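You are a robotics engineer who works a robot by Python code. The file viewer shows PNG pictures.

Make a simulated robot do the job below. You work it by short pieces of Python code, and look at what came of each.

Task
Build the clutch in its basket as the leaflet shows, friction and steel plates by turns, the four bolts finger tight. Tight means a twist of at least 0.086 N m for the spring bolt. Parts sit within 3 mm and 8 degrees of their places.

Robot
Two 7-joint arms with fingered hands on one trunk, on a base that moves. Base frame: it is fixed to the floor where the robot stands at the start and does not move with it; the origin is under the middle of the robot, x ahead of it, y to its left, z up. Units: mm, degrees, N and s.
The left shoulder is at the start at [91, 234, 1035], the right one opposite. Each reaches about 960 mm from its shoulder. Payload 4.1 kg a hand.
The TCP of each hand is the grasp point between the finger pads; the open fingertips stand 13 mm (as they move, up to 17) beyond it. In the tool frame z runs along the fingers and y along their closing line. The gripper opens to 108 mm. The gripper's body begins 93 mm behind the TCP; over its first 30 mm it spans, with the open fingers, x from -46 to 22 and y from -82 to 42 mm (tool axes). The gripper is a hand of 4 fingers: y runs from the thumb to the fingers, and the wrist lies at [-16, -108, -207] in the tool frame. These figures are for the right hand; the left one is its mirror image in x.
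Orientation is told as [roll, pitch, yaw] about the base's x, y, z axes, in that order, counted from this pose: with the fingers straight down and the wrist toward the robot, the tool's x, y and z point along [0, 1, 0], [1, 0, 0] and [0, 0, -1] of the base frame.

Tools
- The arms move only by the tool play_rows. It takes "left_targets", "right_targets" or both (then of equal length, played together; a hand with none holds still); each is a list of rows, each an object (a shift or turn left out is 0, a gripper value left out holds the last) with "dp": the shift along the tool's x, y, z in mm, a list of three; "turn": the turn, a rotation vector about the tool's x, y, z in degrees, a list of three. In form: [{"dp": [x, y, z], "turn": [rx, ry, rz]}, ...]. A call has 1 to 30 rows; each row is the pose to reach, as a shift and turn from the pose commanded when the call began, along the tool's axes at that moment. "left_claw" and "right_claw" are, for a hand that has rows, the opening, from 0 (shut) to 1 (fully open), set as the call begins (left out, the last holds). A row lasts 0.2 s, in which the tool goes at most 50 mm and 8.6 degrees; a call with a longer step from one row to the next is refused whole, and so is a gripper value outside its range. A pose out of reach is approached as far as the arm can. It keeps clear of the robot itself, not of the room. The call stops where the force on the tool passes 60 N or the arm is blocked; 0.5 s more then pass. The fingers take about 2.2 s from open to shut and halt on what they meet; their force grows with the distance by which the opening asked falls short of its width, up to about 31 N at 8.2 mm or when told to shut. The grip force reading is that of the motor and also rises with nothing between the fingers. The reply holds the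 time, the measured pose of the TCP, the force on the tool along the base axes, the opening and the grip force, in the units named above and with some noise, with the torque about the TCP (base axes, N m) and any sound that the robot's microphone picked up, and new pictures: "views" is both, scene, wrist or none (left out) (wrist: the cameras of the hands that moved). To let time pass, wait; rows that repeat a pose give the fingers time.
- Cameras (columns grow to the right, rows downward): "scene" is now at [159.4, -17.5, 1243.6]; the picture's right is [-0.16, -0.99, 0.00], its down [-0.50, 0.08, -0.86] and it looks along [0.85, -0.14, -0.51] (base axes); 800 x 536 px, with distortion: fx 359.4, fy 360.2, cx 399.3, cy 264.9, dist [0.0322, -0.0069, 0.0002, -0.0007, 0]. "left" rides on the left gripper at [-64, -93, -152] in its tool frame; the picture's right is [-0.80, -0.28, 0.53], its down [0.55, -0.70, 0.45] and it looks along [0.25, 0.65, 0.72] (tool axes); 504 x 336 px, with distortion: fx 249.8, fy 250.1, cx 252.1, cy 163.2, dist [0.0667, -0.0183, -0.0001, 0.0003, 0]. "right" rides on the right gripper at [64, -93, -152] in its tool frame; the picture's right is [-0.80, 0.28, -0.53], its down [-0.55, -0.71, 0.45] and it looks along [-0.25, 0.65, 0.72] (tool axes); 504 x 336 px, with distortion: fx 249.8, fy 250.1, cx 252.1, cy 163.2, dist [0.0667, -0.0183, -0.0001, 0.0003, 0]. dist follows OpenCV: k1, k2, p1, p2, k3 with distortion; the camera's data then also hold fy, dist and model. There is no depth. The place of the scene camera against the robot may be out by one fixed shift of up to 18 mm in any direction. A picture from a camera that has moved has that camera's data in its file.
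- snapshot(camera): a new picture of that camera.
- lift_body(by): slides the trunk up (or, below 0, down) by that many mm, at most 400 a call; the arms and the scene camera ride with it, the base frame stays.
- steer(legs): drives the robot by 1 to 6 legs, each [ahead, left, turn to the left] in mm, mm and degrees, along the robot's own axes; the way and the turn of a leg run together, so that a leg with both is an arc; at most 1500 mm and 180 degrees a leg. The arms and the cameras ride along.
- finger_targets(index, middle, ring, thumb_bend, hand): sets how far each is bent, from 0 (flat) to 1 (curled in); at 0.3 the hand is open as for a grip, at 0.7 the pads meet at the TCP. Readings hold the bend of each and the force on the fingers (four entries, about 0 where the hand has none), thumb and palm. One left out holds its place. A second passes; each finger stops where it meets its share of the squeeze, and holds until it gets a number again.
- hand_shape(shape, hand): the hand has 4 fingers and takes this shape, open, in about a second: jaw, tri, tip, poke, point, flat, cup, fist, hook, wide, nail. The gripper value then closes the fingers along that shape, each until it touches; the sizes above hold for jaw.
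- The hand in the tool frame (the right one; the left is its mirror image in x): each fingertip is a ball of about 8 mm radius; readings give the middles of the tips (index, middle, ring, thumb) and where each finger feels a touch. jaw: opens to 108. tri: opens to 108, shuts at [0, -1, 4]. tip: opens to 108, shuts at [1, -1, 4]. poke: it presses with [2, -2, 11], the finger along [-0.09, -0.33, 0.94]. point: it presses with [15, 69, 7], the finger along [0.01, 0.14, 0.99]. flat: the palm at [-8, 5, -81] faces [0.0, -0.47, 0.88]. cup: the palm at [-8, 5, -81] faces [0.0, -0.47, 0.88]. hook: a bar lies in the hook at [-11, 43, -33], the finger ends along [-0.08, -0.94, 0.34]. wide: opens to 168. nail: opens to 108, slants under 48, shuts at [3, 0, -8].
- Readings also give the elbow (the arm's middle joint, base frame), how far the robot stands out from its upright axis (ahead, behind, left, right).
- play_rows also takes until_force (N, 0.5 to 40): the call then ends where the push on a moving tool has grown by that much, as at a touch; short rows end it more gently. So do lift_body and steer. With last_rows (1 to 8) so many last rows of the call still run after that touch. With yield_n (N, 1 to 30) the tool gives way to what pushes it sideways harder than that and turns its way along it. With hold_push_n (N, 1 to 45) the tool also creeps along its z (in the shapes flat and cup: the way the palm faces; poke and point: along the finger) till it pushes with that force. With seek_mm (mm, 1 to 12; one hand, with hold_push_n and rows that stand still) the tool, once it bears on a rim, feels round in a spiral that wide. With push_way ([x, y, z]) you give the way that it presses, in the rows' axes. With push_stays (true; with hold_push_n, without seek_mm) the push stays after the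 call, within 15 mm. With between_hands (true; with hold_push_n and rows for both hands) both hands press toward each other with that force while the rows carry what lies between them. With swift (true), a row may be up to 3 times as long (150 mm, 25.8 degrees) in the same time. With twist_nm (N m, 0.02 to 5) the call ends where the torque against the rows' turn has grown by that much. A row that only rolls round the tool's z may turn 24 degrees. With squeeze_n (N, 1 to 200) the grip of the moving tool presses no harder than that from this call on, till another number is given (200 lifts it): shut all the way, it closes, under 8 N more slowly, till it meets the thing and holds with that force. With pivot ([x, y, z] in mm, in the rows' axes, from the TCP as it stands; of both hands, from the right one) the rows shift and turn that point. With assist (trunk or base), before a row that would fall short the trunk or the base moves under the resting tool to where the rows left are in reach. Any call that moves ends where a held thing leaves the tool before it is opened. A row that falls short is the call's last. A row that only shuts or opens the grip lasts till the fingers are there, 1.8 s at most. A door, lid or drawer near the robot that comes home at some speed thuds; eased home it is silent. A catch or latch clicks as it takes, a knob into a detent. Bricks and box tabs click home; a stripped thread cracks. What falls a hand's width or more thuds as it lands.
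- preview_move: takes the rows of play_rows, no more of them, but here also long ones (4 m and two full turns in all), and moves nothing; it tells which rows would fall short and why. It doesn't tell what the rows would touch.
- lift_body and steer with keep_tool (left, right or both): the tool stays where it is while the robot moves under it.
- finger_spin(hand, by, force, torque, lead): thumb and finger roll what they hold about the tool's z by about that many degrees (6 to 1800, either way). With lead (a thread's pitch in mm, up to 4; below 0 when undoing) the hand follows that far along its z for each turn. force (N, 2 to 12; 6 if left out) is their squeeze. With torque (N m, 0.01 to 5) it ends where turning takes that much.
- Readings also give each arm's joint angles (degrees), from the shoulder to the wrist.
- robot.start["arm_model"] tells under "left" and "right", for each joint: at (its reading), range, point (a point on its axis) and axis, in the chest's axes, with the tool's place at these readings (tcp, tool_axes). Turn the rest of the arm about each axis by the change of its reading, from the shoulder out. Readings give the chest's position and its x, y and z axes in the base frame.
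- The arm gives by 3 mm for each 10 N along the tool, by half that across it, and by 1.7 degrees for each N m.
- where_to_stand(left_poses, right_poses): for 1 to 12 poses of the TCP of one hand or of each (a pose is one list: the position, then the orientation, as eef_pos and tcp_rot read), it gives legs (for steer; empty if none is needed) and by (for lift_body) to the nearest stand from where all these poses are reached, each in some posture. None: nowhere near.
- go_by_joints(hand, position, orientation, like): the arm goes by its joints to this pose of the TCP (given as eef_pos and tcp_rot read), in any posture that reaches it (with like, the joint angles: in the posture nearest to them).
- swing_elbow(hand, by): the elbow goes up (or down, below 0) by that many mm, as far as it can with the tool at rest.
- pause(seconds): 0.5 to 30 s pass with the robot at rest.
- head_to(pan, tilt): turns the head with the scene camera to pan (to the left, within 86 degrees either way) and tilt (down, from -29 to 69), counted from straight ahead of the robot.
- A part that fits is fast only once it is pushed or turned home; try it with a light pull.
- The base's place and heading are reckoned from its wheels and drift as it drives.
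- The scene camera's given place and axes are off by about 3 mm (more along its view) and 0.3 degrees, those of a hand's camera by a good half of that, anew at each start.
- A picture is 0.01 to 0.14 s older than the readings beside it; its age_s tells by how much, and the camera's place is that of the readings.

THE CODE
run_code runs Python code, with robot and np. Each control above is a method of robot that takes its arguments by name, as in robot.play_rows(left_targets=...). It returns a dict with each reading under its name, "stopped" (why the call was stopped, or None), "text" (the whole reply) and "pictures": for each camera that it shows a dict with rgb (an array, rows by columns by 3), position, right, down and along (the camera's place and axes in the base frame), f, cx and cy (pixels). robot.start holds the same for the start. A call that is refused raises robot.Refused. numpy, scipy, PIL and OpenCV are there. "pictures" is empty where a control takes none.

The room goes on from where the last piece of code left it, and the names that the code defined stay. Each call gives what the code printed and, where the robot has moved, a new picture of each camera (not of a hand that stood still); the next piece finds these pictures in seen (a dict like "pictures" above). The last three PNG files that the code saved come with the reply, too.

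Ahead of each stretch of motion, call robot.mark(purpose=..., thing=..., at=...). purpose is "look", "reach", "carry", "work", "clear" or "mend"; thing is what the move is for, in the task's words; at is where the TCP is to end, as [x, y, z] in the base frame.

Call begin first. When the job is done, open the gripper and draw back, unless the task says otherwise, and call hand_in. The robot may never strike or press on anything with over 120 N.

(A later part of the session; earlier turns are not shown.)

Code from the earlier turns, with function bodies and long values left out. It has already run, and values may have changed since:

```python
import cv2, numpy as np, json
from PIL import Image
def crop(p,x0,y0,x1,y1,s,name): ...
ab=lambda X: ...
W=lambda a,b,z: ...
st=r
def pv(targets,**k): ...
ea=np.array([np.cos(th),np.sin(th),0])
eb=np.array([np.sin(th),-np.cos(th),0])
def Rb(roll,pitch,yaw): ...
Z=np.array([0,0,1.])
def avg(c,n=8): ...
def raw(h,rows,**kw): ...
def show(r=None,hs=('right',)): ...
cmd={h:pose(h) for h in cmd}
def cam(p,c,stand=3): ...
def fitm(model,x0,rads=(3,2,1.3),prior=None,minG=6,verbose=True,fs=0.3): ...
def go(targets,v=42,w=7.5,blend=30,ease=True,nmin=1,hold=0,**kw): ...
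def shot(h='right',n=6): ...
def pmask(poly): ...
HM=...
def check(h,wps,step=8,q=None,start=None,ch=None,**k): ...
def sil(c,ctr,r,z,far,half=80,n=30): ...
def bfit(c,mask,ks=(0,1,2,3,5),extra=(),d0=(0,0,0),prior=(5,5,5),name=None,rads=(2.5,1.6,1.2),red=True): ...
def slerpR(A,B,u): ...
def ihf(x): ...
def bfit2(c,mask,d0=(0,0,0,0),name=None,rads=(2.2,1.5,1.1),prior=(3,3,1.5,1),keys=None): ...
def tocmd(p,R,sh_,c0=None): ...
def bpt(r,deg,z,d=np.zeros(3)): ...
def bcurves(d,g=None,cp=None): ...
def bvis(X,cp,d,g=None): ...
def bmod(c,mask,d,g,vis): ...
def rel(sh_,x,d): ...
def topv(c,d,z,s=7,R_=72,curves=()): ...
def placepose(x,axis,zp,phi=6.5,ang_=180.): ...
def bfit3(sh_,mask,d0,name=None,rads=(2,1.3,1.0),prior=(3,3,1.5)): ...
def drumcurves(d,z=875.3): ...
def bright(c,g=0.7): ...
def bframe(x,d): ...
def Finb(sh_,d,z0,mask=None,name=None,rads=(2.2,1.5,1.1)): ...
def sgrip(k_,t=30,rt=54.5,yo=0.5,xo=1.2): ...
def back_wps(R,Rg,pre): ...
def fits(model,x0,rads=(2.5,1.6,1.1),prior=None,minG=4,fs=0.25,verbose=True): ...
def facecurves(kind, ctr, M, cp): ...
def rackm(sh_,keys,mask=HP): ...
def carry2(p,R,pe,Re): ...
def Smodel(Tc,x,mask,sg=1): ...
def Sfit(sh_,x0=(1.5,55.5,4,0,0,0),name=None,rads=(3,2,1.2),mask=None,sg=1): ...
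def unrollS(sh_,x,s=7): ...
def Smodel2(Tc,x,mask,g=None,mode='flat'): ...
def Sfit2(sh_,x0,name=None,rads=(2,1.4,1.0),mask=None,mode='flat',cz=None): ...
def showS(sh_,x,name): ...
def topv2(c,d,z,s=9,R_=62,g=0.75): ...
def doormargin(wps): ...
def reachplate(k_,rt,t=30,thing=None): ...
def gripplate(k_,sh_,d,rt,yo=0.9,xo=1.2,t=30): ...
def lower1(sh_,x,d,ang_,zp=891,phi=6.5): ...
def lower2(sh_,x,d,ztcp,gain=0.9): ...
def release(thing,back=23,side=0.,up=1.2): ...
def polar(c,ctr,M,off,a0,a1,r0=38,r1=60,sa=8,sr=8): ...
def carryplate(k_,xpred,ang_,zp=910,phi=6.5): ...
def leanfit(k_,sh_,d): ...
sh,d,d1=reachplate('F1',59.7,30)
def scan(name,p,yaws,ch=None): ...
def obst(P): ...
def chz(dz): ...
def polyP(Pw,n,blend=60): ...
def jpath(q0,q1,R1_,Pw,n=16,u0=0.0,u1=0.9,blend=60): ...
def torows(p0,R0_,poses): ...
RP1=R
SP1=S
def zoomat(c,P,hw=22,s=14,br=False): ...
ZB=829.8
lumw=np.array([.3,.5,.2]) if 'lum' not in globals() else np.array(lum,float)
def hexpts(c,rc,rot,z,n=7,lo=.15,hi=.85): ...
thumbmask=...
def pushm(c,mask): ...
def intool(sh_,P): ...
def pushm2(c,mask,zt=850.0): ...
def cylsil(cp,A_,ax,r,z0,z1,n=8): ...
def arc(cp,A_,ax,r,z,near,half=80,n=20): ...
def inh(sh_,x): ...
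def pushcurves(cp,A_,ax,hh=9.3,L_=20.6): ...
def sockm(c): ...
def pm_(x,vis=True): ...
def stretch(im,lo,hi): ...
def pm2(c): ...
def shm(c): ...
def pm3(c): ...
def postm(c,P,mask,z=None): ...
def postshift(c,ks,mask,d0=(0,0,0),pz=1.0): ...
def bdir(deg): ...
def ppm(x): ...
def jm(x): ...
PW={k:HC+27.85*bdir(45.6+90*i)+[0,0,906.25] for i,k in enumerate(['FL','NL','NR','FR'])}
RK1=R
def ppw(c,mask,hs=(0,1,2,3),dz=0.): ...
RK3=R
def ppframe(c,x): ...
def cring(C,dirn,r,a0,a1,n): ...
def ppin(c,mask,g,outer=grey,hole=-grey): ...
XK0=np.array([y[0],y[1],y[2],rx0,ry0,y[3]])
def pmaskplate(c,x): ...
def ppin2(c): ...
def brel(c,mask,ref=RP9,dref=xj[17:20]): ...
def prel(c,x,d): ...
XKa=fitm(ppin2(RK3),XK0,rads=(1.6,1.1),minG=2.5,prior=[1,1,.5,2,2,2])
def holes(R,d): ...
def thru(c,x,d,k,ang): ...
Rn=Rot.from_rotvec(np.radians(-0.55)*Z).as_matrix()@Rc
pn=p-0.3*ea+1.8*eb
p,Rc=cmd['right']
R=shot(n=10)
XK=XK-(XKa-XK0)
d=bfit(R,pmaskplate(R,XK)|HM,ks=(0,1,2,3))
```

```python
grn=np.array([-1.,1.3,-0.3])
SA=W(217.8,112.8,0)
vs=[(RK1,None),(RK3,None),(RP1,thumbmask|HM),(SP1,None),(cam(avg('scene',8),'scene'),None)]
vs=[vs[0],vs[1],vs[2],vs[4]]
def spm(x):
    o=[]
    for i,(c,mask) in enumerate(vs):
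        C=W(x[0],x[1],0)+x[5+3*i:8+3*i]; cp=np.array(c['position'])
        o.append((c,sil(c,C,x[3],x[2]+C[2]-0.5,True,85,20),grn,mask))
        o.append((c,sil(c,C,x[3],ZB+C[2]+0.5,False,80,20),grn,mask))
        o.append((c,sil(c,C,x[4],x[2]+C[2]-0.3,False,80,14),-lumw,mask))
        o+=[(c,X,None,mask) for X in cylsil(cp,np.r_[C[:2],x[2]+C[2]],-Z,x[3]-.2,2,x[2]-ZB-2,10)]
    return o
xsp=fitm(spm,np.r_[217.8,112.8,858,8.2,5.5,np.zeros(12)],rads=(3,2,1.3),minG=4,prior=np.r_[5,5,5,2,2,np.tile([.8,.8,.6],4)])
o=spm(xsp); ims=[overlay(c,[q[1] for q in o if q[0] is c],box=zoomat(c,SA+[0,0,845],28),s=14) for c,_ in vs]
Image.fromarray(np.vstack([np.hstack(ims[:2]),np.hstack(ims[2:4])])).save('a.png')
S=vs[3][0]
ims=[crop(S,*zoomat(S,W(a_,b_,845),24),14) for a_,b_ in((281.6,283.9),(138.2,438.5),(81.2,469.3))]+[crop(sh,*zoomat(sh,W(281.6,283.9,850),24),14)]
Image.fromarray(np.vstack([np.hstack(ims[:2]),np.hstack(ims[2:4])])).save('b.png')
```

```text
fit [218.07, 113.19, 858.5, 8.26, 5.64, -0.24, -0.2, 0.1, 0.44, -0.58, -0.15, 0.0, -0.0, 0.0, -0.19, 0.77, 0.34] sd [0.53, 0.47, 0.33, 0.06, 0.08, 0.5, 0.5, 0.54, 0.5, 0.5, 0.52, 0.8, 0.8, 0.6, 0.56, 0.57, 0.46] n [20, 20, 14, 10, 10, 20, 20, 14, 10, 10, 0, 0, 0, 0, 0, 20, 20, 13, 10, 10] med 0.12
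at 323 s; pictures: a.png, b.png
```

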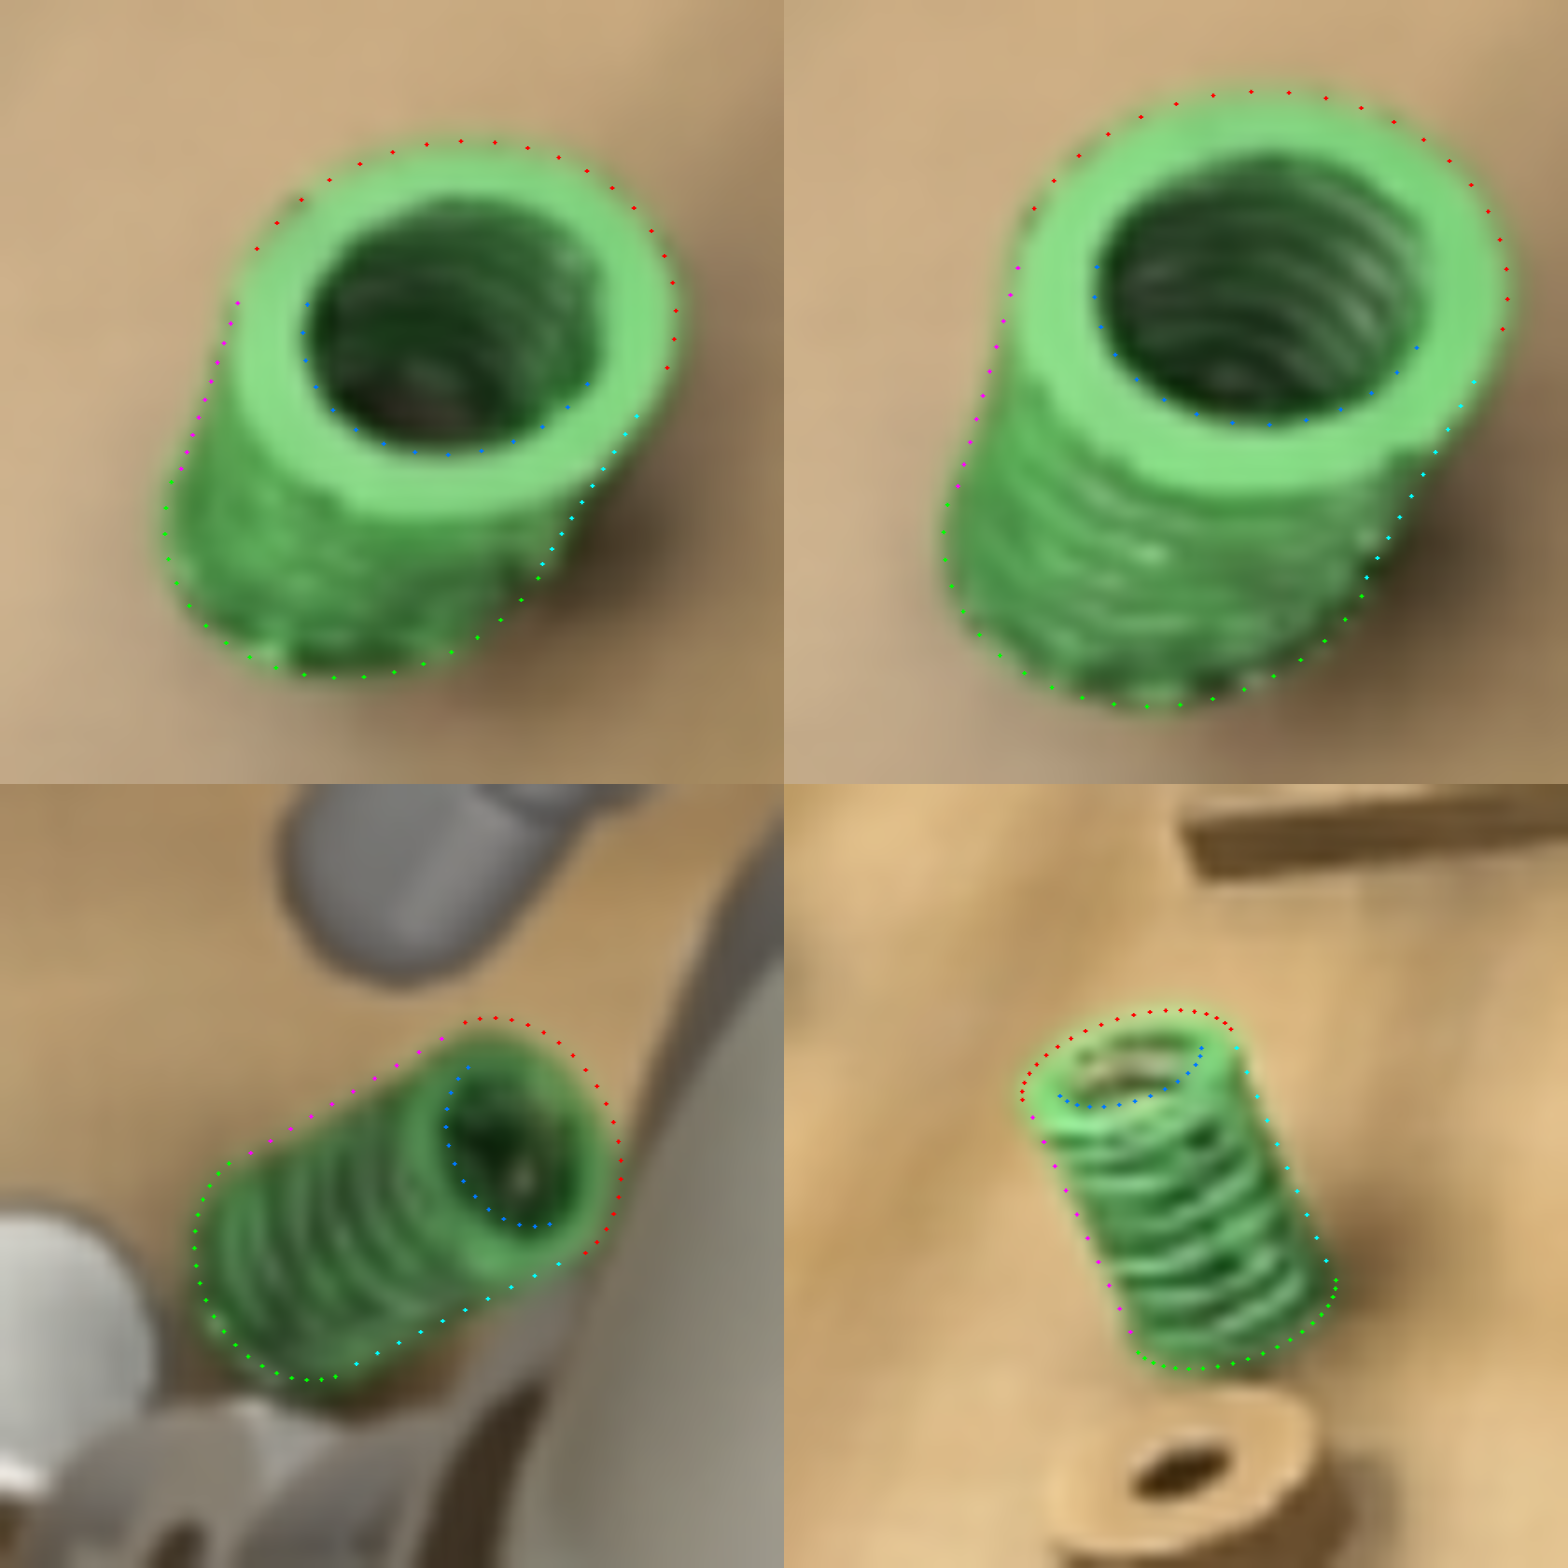

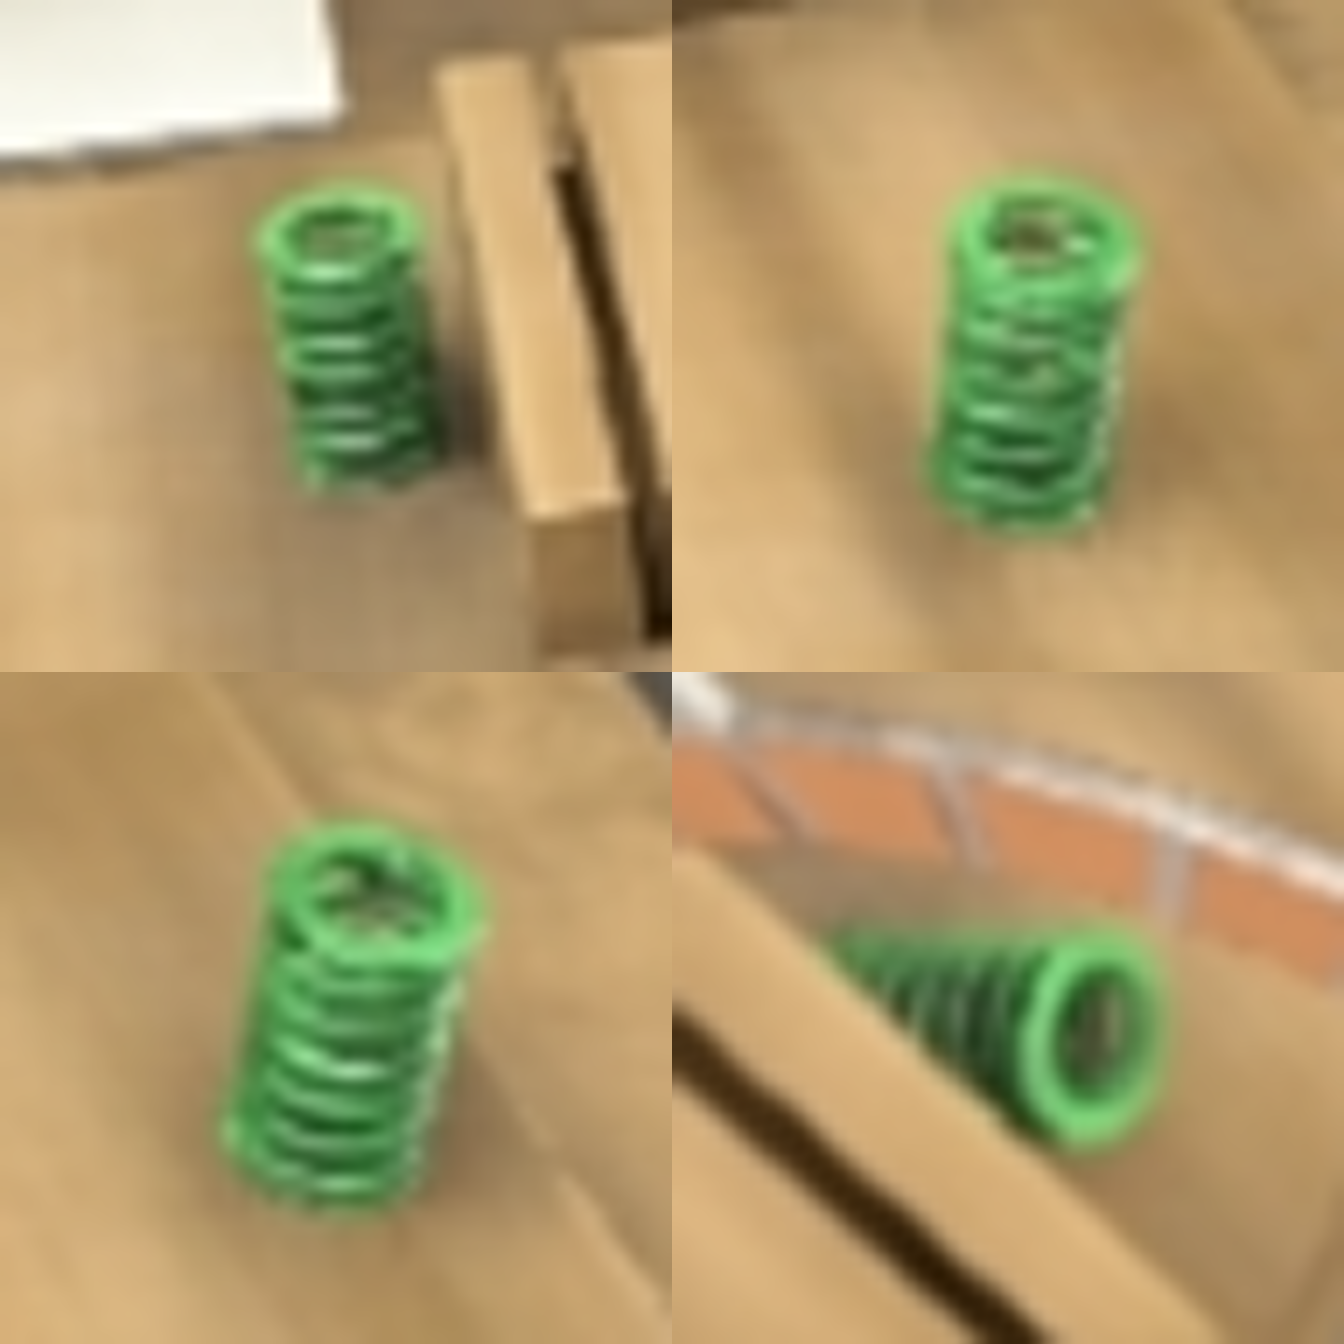

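```python
p,Rc=cmd['right']
go({'right':[(p-[0,0,2.5],Rc)]},v=1.3,ease=False,blend=0,until_force=3); show()
robot.mark(purpose='clear',thing='pressure plate',at=[float(v) for v in W(605,402,942)])
p,Rc=cmd['right']
go({'right':[(p+[0,0,2.2],Rc)]},v=2.2,ease=False,hold=1,right_claw=0.37); print(st['right_finger forces'],st['right_contact_force'])
go({'right':[(p+[0,0,28],Rc),(W(604,402,943),Rc)]},v=12,blend=8); show()
R=shot(n=12); RK9=R
Image.fromarray(crop(R,115,160,295,336,6)).save('a.png')
```

```text
t 324.4 stopped stopped in row 2 (right hand): the force on the tool changed by as much as was asked; the commanded pose now lies on the row's line, as far along as the tool got base [296.1, -261.2, 52.0] chest z 922.9
  right [1194.6, 10.1, 894.0] [0.1, 0.1, 22.4] ab [606.5 403.3 894. ] F [0.2, -0.5, 1.7] Fm None M [0.0, 0.0, 0.02] w 25.3 11.5 ff [11.3, 0.1, 0.0, 0.0, 11.6, 0.0]
    tips [[1.1, 20.4, 3.8], [-8.4, -3.6, -64.1], [-26.2, -3.7, -70.4], [-1.3, -20.6, 2.7]] touch [[0.5, 15.9, 4.7], None, None, [0.1, -15.7, 3.3]] q [88.1, 71.8, -69.3, 48.9, -102.3, 71.7, -153.0] el [ 213.6  582.  1035.5]
  ["right joints allow a turn about the tool's z of: [60.0, -10.0]", "stopped in row 2 (right hand): the force on the tool changed by as much as was asked; the commanded pose now lies on the row's line, as far along as the tool got"]
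[0.0, 0.0, 0.0, 0.0, 0.0, 0.0] [0.3, 0.2, 0.3]
t 327.2 stopped None base [296.1, -261.2, 52.0] chest z 922.9
  right [1190.1, 10.6, 942.8] [0.1, 0.1, 22.3] ab [602.6 401.1 942.8] F [0.7, 0.2, 0.3] Fm None M [0.05, 0.01, 0.01] w 40.0 0.0 ff [0.0, 0.0, 0.1, 0.1, 0.0, 0.0]
    tips [[1.1, 28.7, 5.3], [-10.3, -4.2, -50.7], [-27.3, -7.0, -60.4], [-2.1, -29.0, 3.9]] touch None q [93.0, 70.9, -69.0, 45.6, -102.8, 76.1, -155.5] el [ 215.9  572.1 1055.2]
  ["right joints allow a turn about the tool's z of: [60.0, -10.0]"]
at 327 s; pictures: scene, right, a.png
```

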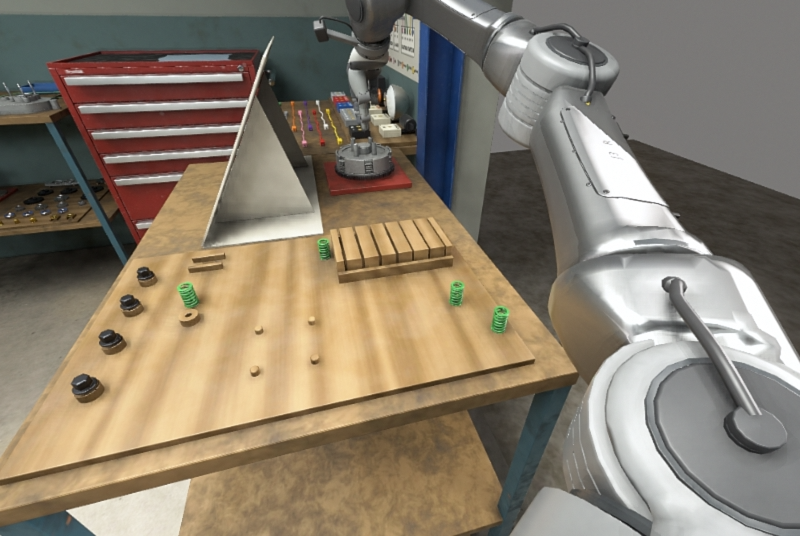

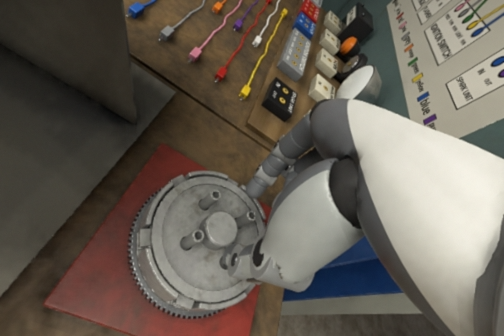

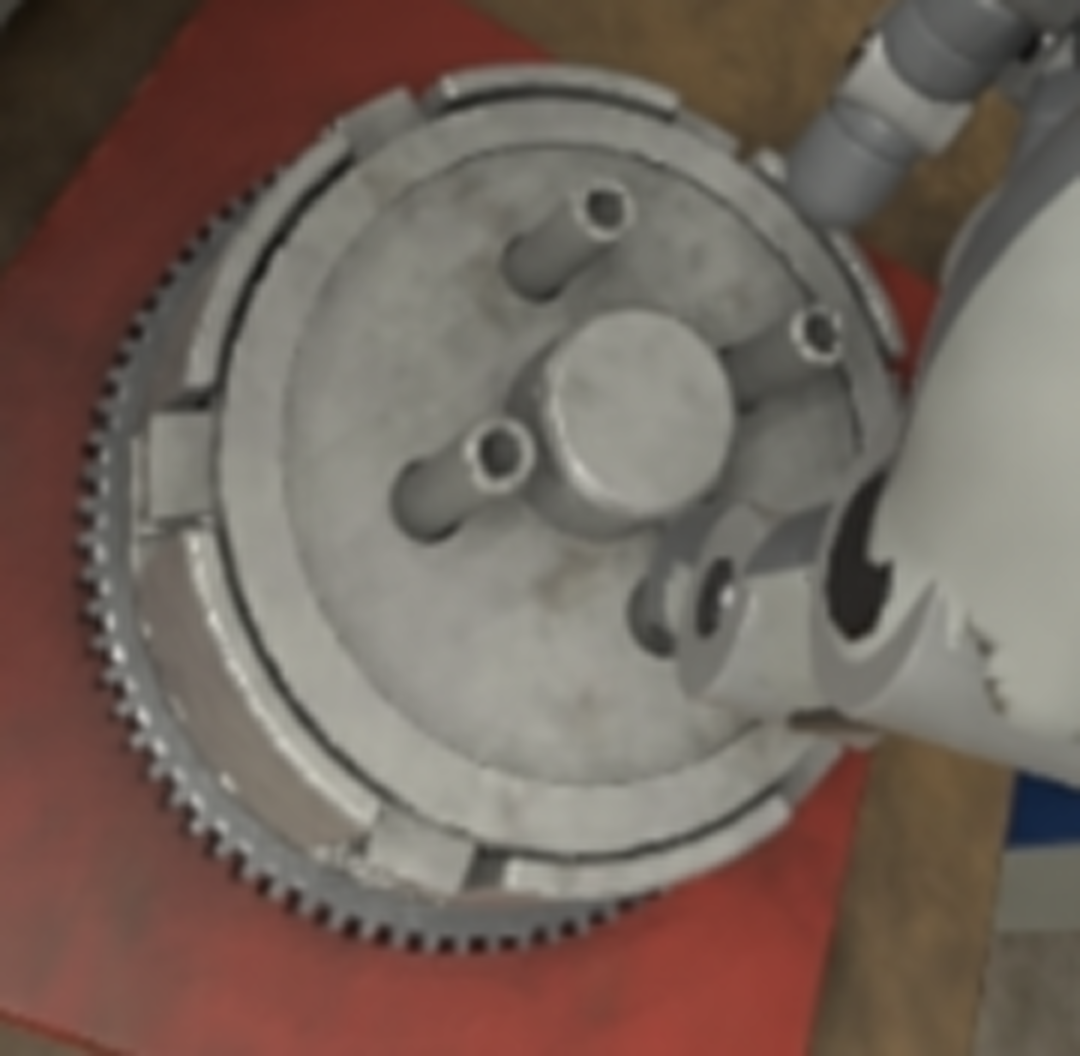

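```python
print(np.degrees(Rot.from_matrix(R['tR']@cmd['right'][1].T).as_rotvec()), ab(R['tp'])-ab(cmd['right'][0]))
p,Rc=cmd['right']; cmd['right']=(p+0.8*(R['tp']-p),Rot.from_rotvec(np.radians(-0.3)*Z).as_matrix()@Rc)
SPR={'A':W(218.1,113.0,858.5),'B':W(281.6,283.9,858.5),'C':W(138.2,438.5,858.5),'D':W(81.2,469.3,858.5)}
def springm(c,mask,side=True):
    cp=np.array(c['position'])
    def m(x):
        C=W(x[0],x[1],0); zt=858.5+x[2]
        o=[(c,sil(c,C,8.26,zt-0.5,True,85,20),grn,mask),(c,sil(c,C,8.26,ZB+x[2]+0.5,False,80,20),grn,mask),(c,sil(c,C,5.64,zt-0.3,False,80,14),-lumw,mask)]
        return o+[(c,X,grn,mask) for X in [Y[::-1] for Y in cylsil(cp,np.r_[C[:2],zt],-Z,8.06,2,26.7,10)]] if side else o
    return m
def gsign(c,m,x):
    out=[]
    for q in m(x): out.append((int(edges(c,q[1],tang(q[1]),1.5,4,q[2],q[3])[2].sum()),int(edges(c,q[1],tang(q[1]),1.5,4,-q[2],q[3])[2].sum())))
    return out
print(gsign(RK1,springm(RK1,None),[217.8,113,0.1]))
for k in 'BCD':
    x=fitm(springm(S,None),[*ab(SPR[k])[:2],0.3],rads=(3,2,1.3),minG=4,prior=[5,5,.3]); SPR[k]=W(x[0]+.2,x[1]-.6,858.5); print(k,ab(SPR[k]))
XG=np.array([-0.4,0.2,0])
Rg=Rb(0,0,20); pre=SPR['A']+[0,0,21]-Rg@XG
wps=[(W(480,402,955),Rb(0,0,1)),(W(320,385,958),Rb(0,0,8)),(W(222,150,935),Rg),(pre+[0,0,14],Rg),(pre,Rg)]
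qe=check('right',wps+[(pre-[0,0,23],Rg)],step=8);
```

```text
[-0.1  0.4 -0.2] [-2.1 -1.7 -0.9]
[(20, 0), (20, 0), (14, 2), (0, 10), (0, 10)]
fit [284.31, 284.44, 0.32] sd [0.59, 0.26, 0.3] n [20, 20, 14, 0, 0] med 0.17
B [284.5 283.8 858.5]
fit [138.68, 439.21, 0.3] sd [0.41, 0.26, 0.3] n [20, 20, 12, 0, 0] med 0.1
C [138.9 438.6 858.5]
fit [81.92, 470.15, 0.3] sd [0.33, 0.26, 0.3] n [20, 20, 13, 0, 0] med 0.01
D [ 82.1 469.6 858.5]
0 [590.4 400.8 943.5] [  92.8   73.   -69.1   50.1 -102.8   76.7 -153.2] 0 el [ 208.   583.5 1055.4] {}
8 [495.3 401.6 953.3] [  92.6   85.   -68.2   75.7 -100.7   81.8 -141.4] 0 el [ 168.   652.9 1065. ] {}
16 [400.2 393.5 956.5] [  93.5   93.3  -66.3   95.3  -97.    85.  -133.2] 0 el [ 131.5  695.1 1071.9] {}
24 [312.8 365.8 956.1] [  95.9   96.   -63.9  110.   -93.4   88.3 -124.8] 0 el [ 116.2  707.3 1078.6] {}
32 [275.5 278.3 947.6] [  99.2   84.2  -63.8  113.   -95.    91.6 -114.7] 0 el [ 163.7  644.6 1087.9] {}
40 [238.8 190.4 939. ] [ 102.4   70.7  -64.9  112.1  -96.9   93.6 -106.7] 0 el [ 199.6  562.1 1098. ] {}
48 [218.3 117.7 891.5] [ 101.5   58.9  -68.1  110.6 -102.4   92.2  -99.1] 0 el [ 221.4  486.2 1085.8] {}
51 [217.8 112.7 856.5] [  98.9   57.5  -69.8  112.5 -105.7   90.6  -96.2] 0 el [ 227.8  479.3 1070. ] {}
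worst {'leaf': 55, 'rack': 124, 'door': 52, 'post': 125, 'bench': 65} err 0.0 dq 3.9 end q [  98.9   57.5  -69.8  112.5 -105.7   90.6  -96.2] el [ 227.8  479.3 1070. ]
at 327 s; pictures: none, as the robot has not moved
```

```python
def springm(c,mask):
    cp=np.array(c['position'])
    def m(x):
        C=W(x[0],x[1],0); zt=858.5+x[2]
        o=[(c,sil(c,C,8.26,zt-0.5,True,85,20),grn,mask),(c,sil(c,C,8.26,ZB+x[2]+0.5,False,80,20),grn,mask),(c,sil(c,C,5.64,zt-0.3,False,80,14),-lumw,mask)]
        return o+[(c,X,grn,mask) for X in cylsil(cp,np.r_[C[:2],zt],-Z,8.06,2,26.7,10)]
    return m
TM27=pmask([(223,247),(228,237),(238,233),(252,233),(262,222),(275,190),(330,150),(504,150),(504,336),(300,290),(240,272),(223,258)])
def greenblob(c,P,rad=26):
    u,v=proj(c,np.array([P]))[0]; im=c['rgb'].astype(float); g=(im[...,1]-np.maximum(im[...,0],im[...,2]))>14
    yy,xx=np.nonzero(g); k=np.hypot(xx-u,yy-v)<rad; return xx[k],yy[k]
def seespring(k,mask=TM27,name='a.png'):
    c=shot(n=10); a_,b_,_=ab(SPR[k]); best_=None
    for da in (-3,0,3):
        for db in (-3,0,3):
            m=springm(c,mask); x=fitm(m,[a_+da,b_+db,0],rads=(3,2,1.2),minG=4,prior=[9,9,.7],verbose=False)
            n=sum(int(edges(c,q[1],tang(q[1]),.7,6,q[2],q[3])[2].sum()) for q in m(x))
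            if best_ is None or n>best_[0]: best_=(n,x)
    x=fitm(m,np.r_[best_[1][:2],0],rads=(2,1.3,1.1),minG=4,prior=[9,9,.7]); T=W(x[0],x[1],858.5+x[2])
    overlay(c,[q[1] for q in m(x)],box=(195,185,285,270),s=10,name=name)
    print('tp',ab(c['tp']),'cmd',ab(cmd['right'][0]),'top in tool',intool(c,T)); return c,T
robot.mark(purpose='reach',thing='spring',at=[float(v) for v in SPR['A']-[0,0,2]])
go({'right':wps},v=38,blend=30,right_claw=0.27); show()
R,T=seespring('A')
```

```text
t 332.0 stopped None base [296.1, -261.2, 52.0] chest z 922.5
  right [724.6, 116.1, 876.6] [0.0, 0.2, 44.0] ab [220.2 115.3 876.6] F [0.3, -0.5, 0.2] Fm None M [0.0, -0.02, -0.02] w 30.9 0.2 ff [0.0, 0.0, 0.0, 0.0, 0.1, 0.0]
    tips [[0.0, 21.5, 3.7], [-10.3, -4.2, -50.7], [-26.6, -7.9, -60.4], [-1.7, -23.0, 3.3]] touch None q [100.0, 58.3, -68.6, 111.2, -104.1, 91.5, -98.2] el [ 223.9  484.7 1080.7]
  ["right joints allow a turn about the tool's z of: [310.0, -60.0]"]
fit [218.33, 113.13, -0.04] sd [0.36, 0.12, 0.59] n [20, 20, 14, 10, 10] med 0.1
tp [219.1 114.1 876.3] cmd [217.8 112.7 879.5] top in tool [ 1.3 -0.3 17.9]
at 332 s; pictures: scene, right, a.png
```

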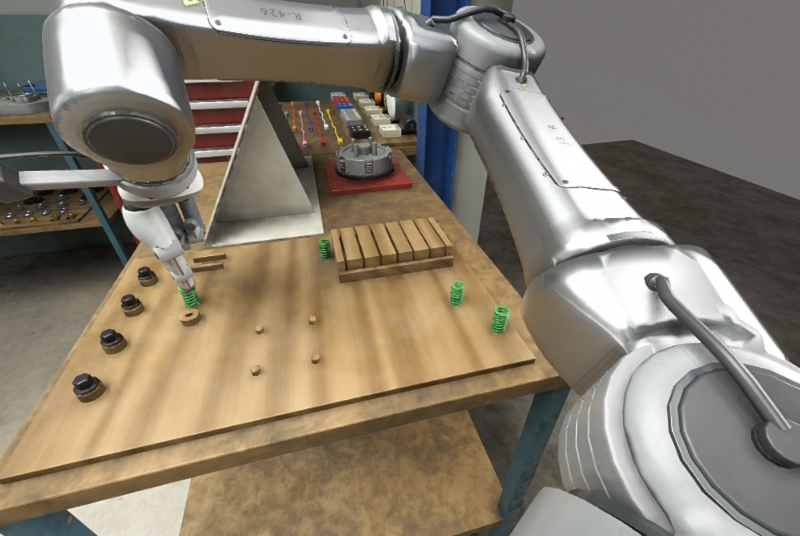

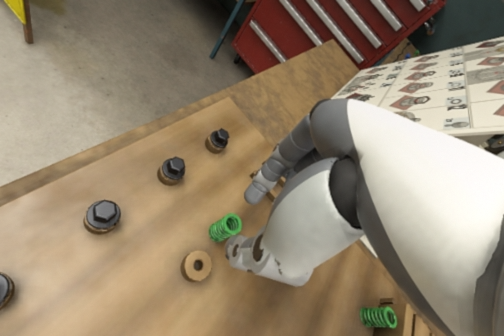

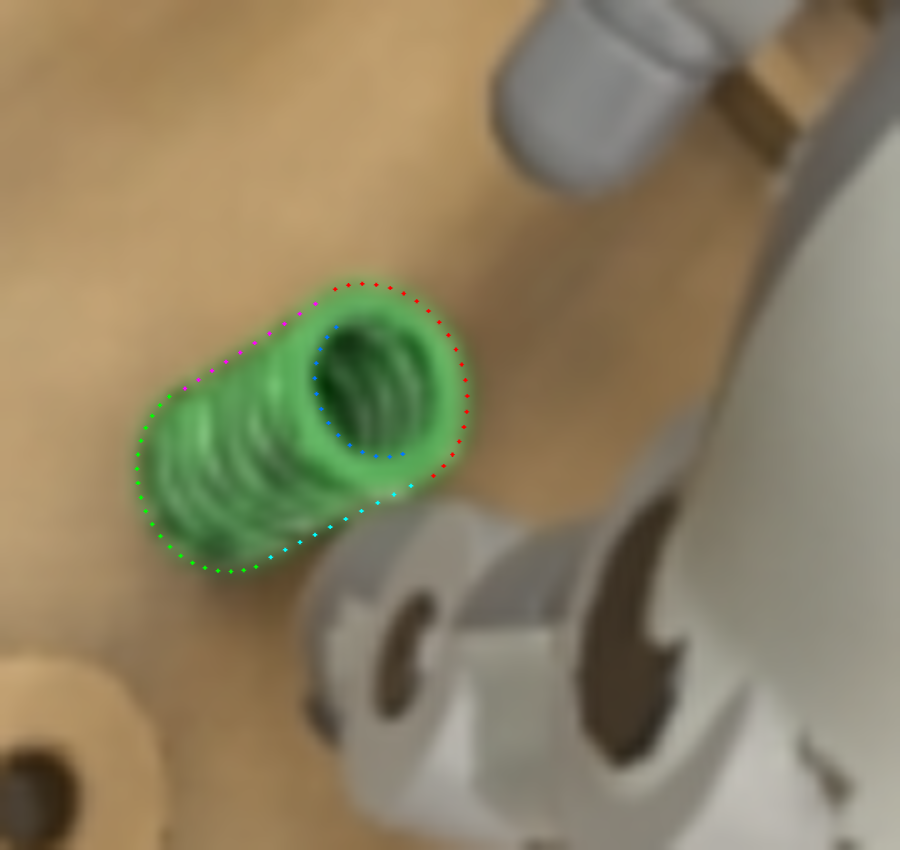

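```python
ZTOP=-1.8
def sink(c,T,tgt,g=0.6,v=5):
    p,Rc=cmd['right']; pg=T-c['tR']@np.array(tgt)+g*(p-c['tp']); dz=p[2]-pg[2]
    go({'right':[(pg+[0,0,dz*0.65],Rc),(pg,Rc)]},v=v,ease=False,blend=3,until_force=2.5); print(st['stopped'],st['right_finger forces'])
sink(R,T,[-0.4,0.2,ZTOP]); R,T=seespring('A')
```

```text
None [0.1, 0.0, 0.1, 0.0, 0.0, 0.0]
fit [218.25, 113.21, -0.17] sd [0.39, 0.13, 0.57] n [20, 17, 14, 10, 6] med 0.1
tp [219.6 113.4 856.4] cmd [217.2 112.  858.5] top in tool [ 0.7 -1.2 -1.9]
at 333 s; pictures: scene, right, a.png
```

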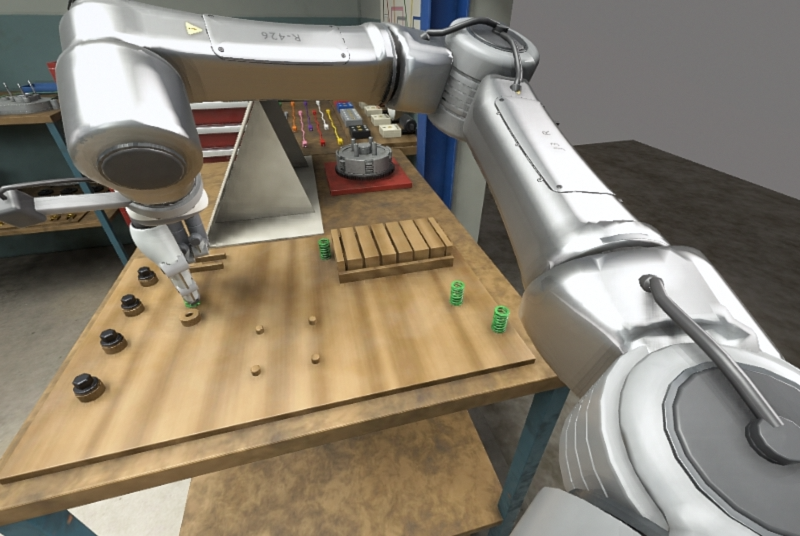

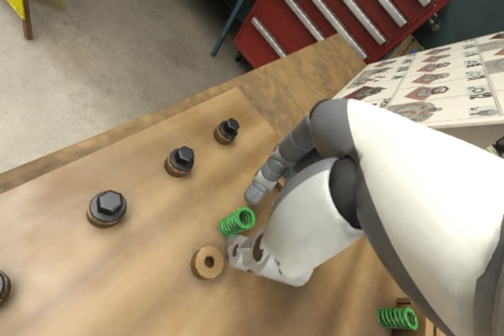

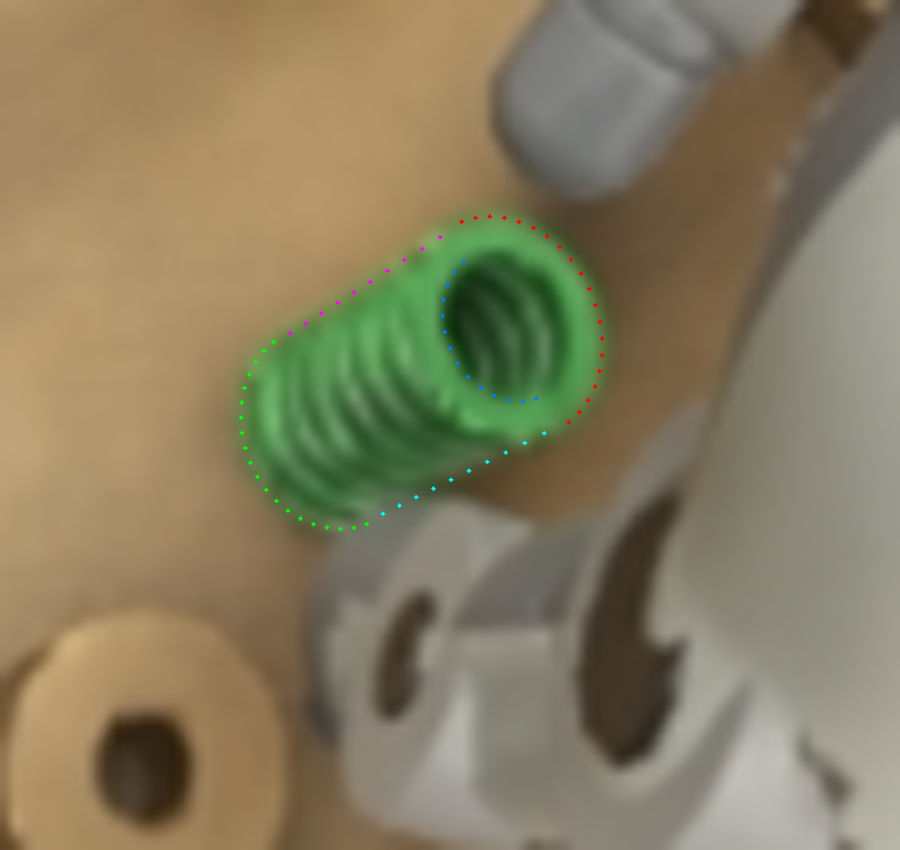

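```python
def springin(c,mask):
    cp=np.array(c['position'])
    def m(x):
        A_,ax=inh(c,x)
        o=[(c,arc(cp,A_,ax,8.26,0.5,False,85,20),grn,mask),(c,arc(cp,A_,ax,8.26,28.2,True,80,20),grn,mask),(c,arc(cp,A_,ax,5.64,0.3,True,80,14),-lumw,mask)]
        return o+[(c,X,grn,mask) for X in cylsil(cp,A_,ax,8.06,2,26.7,10)]
    return m
TM16=pmask([(227,232),(231,225),(238,222),(244,221),(250,223),(256,222),(264,215),(275,190),(330,150),(504,150),(504,336),(300,290),(240,275),(226,250)])
def fitspring(c,x0,pr=(1.5,1,.5,5,6),name='a.png',extra=(),box=(205,190,270,250),s=14):
    m=springin(c,TM16); x=fitm(m,x0,rads=(3,2,1.3,1.1),minG=4,prior=pr)
    A_,ax=inh(c,x); print('bottom in tool',intool(c,A_+ax*28.7),'axis a,b deg',np.round(np.degrees([-ax@ea,-ax@eb]),1))
    if name: overlay(c,[q[1] for q in m(x)]+list(extra),box=box,s=s,name=name)
    return x
e=intool(R,T)-[-0.4,0.2,ZTOP]
raw('right',[{'dp':[float(e[0]),float(e[1]),0]}])
raw('right',[{'dp':[0,0,0]}],right_claw=0.0,squeeze_n=5); show()
R=shot(n=6); x1=fitspring(R,[-0.4,0.2,-1.9,0,0],name='b.png')
assert min(st['right_finger forces'][0],st['right_finger forces'][4])>1.5
robot.mark(purpose='carry',thing='spring',at=[float(v) for v in PW['FL']+[0,0,1]])
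p,Rc=cmd['right']
go({'right':[(p+[0,0,34],Rc)]},v=8,ease=False); show()
R=shot(n=8); x1=fitspring(R,x1)
```

```text
t 335.6 stopped None base [296.1, -261.2, 52.0] chest z 922.5
  right [720.6, 116.1, 858.4] [0.0, 0.2, 44.0] ab [216.6 113.7 858.4] F [-0.6, 0.6, 0.1] Fm [0.01, -0.03, 0.25] M [-0.01, 0.0, 0.0] w 14.9 4.7 ff [4.5, 0.0, 0.0, 0.1, 4.4, 0.0]
    tips [[0.4, 13.9, 4.3], [-9.3, -4.1, -57.1], [-27.0, -7.0, -64.8], [0.5, -14.2, 3.0]] touch [[-0.8, 9.8, 3.7], None, None, [-1.3, -8.2, 2.9]] q [98.7, 57.6, -69.4, 112.5, -105.8, 90.8, -96.4] el [ 228.   480.9 1070.3]
  ["right joints allow a turn about the tool's z of: [310.0, -60.0]"]
fit [-0.77, 0.16, -1.89, 0.89, 0.41] sd [0.23, 0.35, 0.46, 0.72, 0.52] n [16, 15, 8, 10, 0] med 0.09
bottom in tool [-0.6 -0.3 26.8] axis a,b deg [ 1.1 -0.1]
t 337.0 stopped None base [296.1, -261.2, 52.0] chest z 922.5
  right [720.0, 116.9, 894.2] [0.0, 0.2, 44.0] ab [216.3 112.7 894.2] F [0.0, 0.6, -0.8] Fm None M [0.03, 0.0, 0.03] w 13.6 4.8 ff [4.6, 0.0, 0.0, 0.0, 4.6, 0.0]
    tips [[0.4, 13.9, 4.3], [-9.1, -3.2, -61.8], [-26.7, -5.4, -69.1], [0.5, -14.2, 3.0]] touch [[0.3, 9.6, 4.2], None, None, [-0.7, -8.0, 3.5]] q [101.5, 58.1, -67.7, 110.0, -102.6, 92.7, -99.1] el [ 221.8  478.1 1083.2]
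  ["right joints allow a turn about the tool's z of: [310.0, -60.0]"]
fit [-0.76, -0.23, -1.76, -0.09, 0.24] sd [0.24, 0.36, 0.46, 0.77, 0.54] n [16, 15, 8, 10, 0] med 0.11
bottom in tool [-0.6 -0.2 26.9] axis a,b deg [0.2 0.1]
at 337 s; pictures: scene, right, b.png, a.png
```

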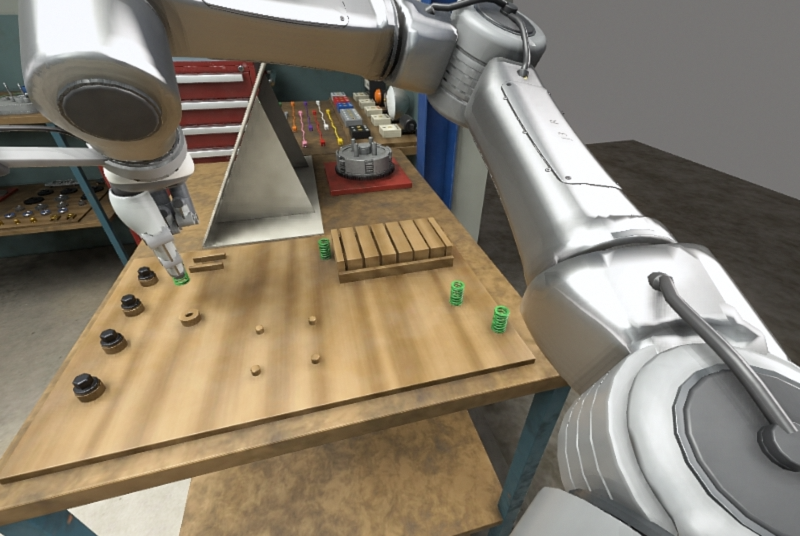

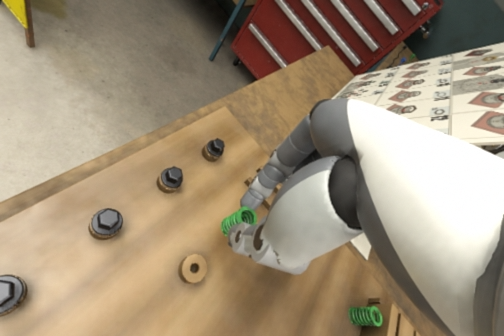

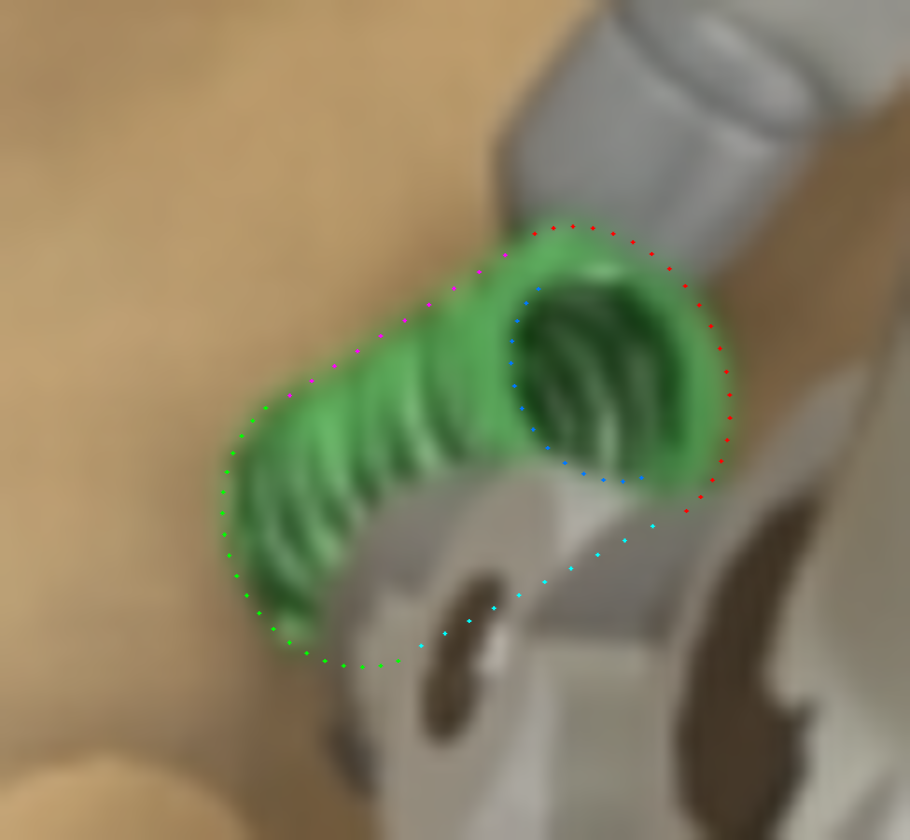

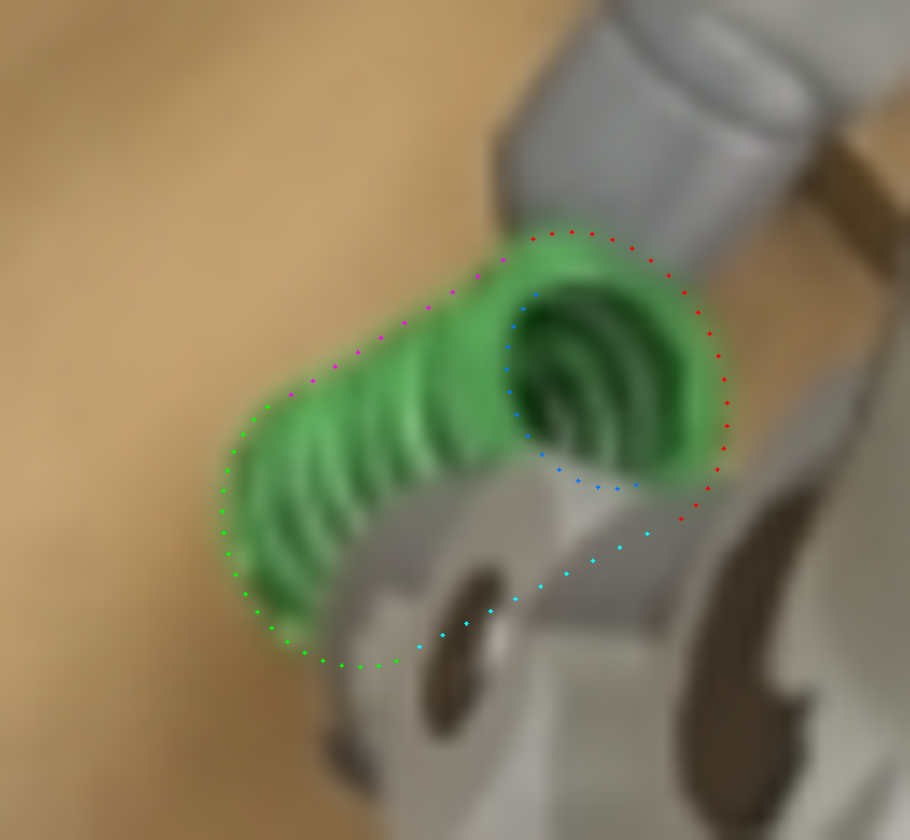

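```python
def carrypath(p,Rc,pe,Re):
    a_,b_,z_=ab(p); _,be,ze=ab(pe)
    return [(W(a_+22,b_+0.5*(385-b_),962),slerpR(Rc,Re,.25)),(W(335,388,975),slerpR(Rc,Re,.5)),(W(480,be*0.5+201,ze+26),slerpR(Rc,Re,.85)),(pe-5*ea+[0,0,20],Re),(pe,Re)]
A_,ax=inh(R,x1); bot=intool(R,A_+ax*28.7); Re=Rb(0,0,-1)
pe=PW['FL']+[0,0,16]-Re@bot; p,Rc=cmd['right']
wps=carrypath(p,Rc,pe,Re)
check('right',wps+[(pe-[0,0,43],Re)],step=10); r=pv({'right':wps+[(pe-[0,0,43],Re)]},v=36,blend=30)
m=doormargin(wps)
if 'every row' in r['text'] and m['leaf']>15 and m['door']>15:
    go({'right':wps},v=34,blend=30); show()
    R=shot(n=12); RS1=R; x2=fitspring(R,x1,name=None)
    Image.fromarray(crop(R,180,185,290,300,9)).save('a.png')
```

```text
0 [217.1 121.9 897.8] [ 101.6   59.7  -67.3  110.7 -101.8   93.   -99.6] 0 el [ 219.   491.8 1087.6] {}
10 [234.  226.2 950.7] [ 102.4   76.   -63.2  114.5  -94.6   95.3 -107.2] 0 el [ 184.3  595.5 1100. ] {}
20 [291.6 325.7 969.2] [  98.3   90.8  -62.3  110.3  -92.8   91.5 -122.1] 0 el [ 136.4  681.  1085.9] {}
30 [381.3 389.1 975.1] [  94.6   93.9  -64.3   96.2  -95.1   86.9 -135.2] 0 el [ 126.   698.  1075.9] {'door': 44}
40 [499.4 390.  974.3] [  94.4   82.5  -66.9   71.8 -101.    83.8 -144.2] 0 el [ 174.4  638.3 1070.4] {}
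50 [615.4 381.6 962.4] [  96.1   65.2  -68.2   35.5 -103.9   76.9 -160.9] 0 el [ 220.3  532.4 1063.8] {'leaf': 48}
55 [626.4 381.  906.2] [  90.8   65.6  -69.2   38.4 -102.7   71.9 -158.2] 0 el [ 225.9  540.8 1037.6] {'leaf': 35}
worst {'leaf': 34, 'rack': 123, 'door': 41, 'post': 117, 'bench': 90} err 0.0 dq 4.4 end q [  90.8   65.6  -69.2   38.4 -102.7   71.9 -158.2] el [ 225.9  540.8 1037.6]
21 every row is in reach
right fingertips at the last pose, as now bent (base frame): [[1217.0, 46.0, 902.0], [1206.0, 30.0, 968.0], [1210.0, 12.0, 975.0], [1192.0, 34.0, 903.0]]
worst {'leaf': 42, 'rack': 134, 'door': 41, 'post': 118, 'bench': 96} err 0.0 dq 4.5 end q [  95.3   63.5  -68.5   32.1 -103.5   75.1 -162.4] el [ 224.4  522.2 1057.9]
t 342.5 stopped None base [296.1, -261.2, 52.0] chest z 922.0
  right [1206.3, 38.7, 948.8] [-0.3, -0.1, 23.1] ab [628.8 382.  948.8] F [-0.2, 0.0, 0.3] Fm None M [0.02, 0.0, 0.0] w 13.6 4.9 ff [4.4, 0.0, 0.0, 0.0, 4.3, 0.0]
    tips [[0.4, 13.9, 4.3], [-9.1, -3.2, -61.8], [-26.7, -5.4, -69.1], [0.5, -14.2, 3.0]] touch [[-0.7, 9.5, 4.7], None, None, [-1.3, -7.7, 2.8]] q [95.1, 63.3, -67.3, 32.2, -104.7, 75.2, -162.5] el [ 227.1  521.8 1059.5]
  ["right joints allow a turn about the tool's z of: [40.0, 0.0]"]
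fit [-0.72, 0.05, -1.75, 0.47, 0.11] sd [0.24, 0.36, 0.46, 0.8, 0.56] n [16, 15, 8, 10, 0] med 0.1
bottom in tool [-0.7 -0.2 27. ] axis a,b deg [ 0.5 -0.3]
at 343 s; pictures: scene, right, a.png
```

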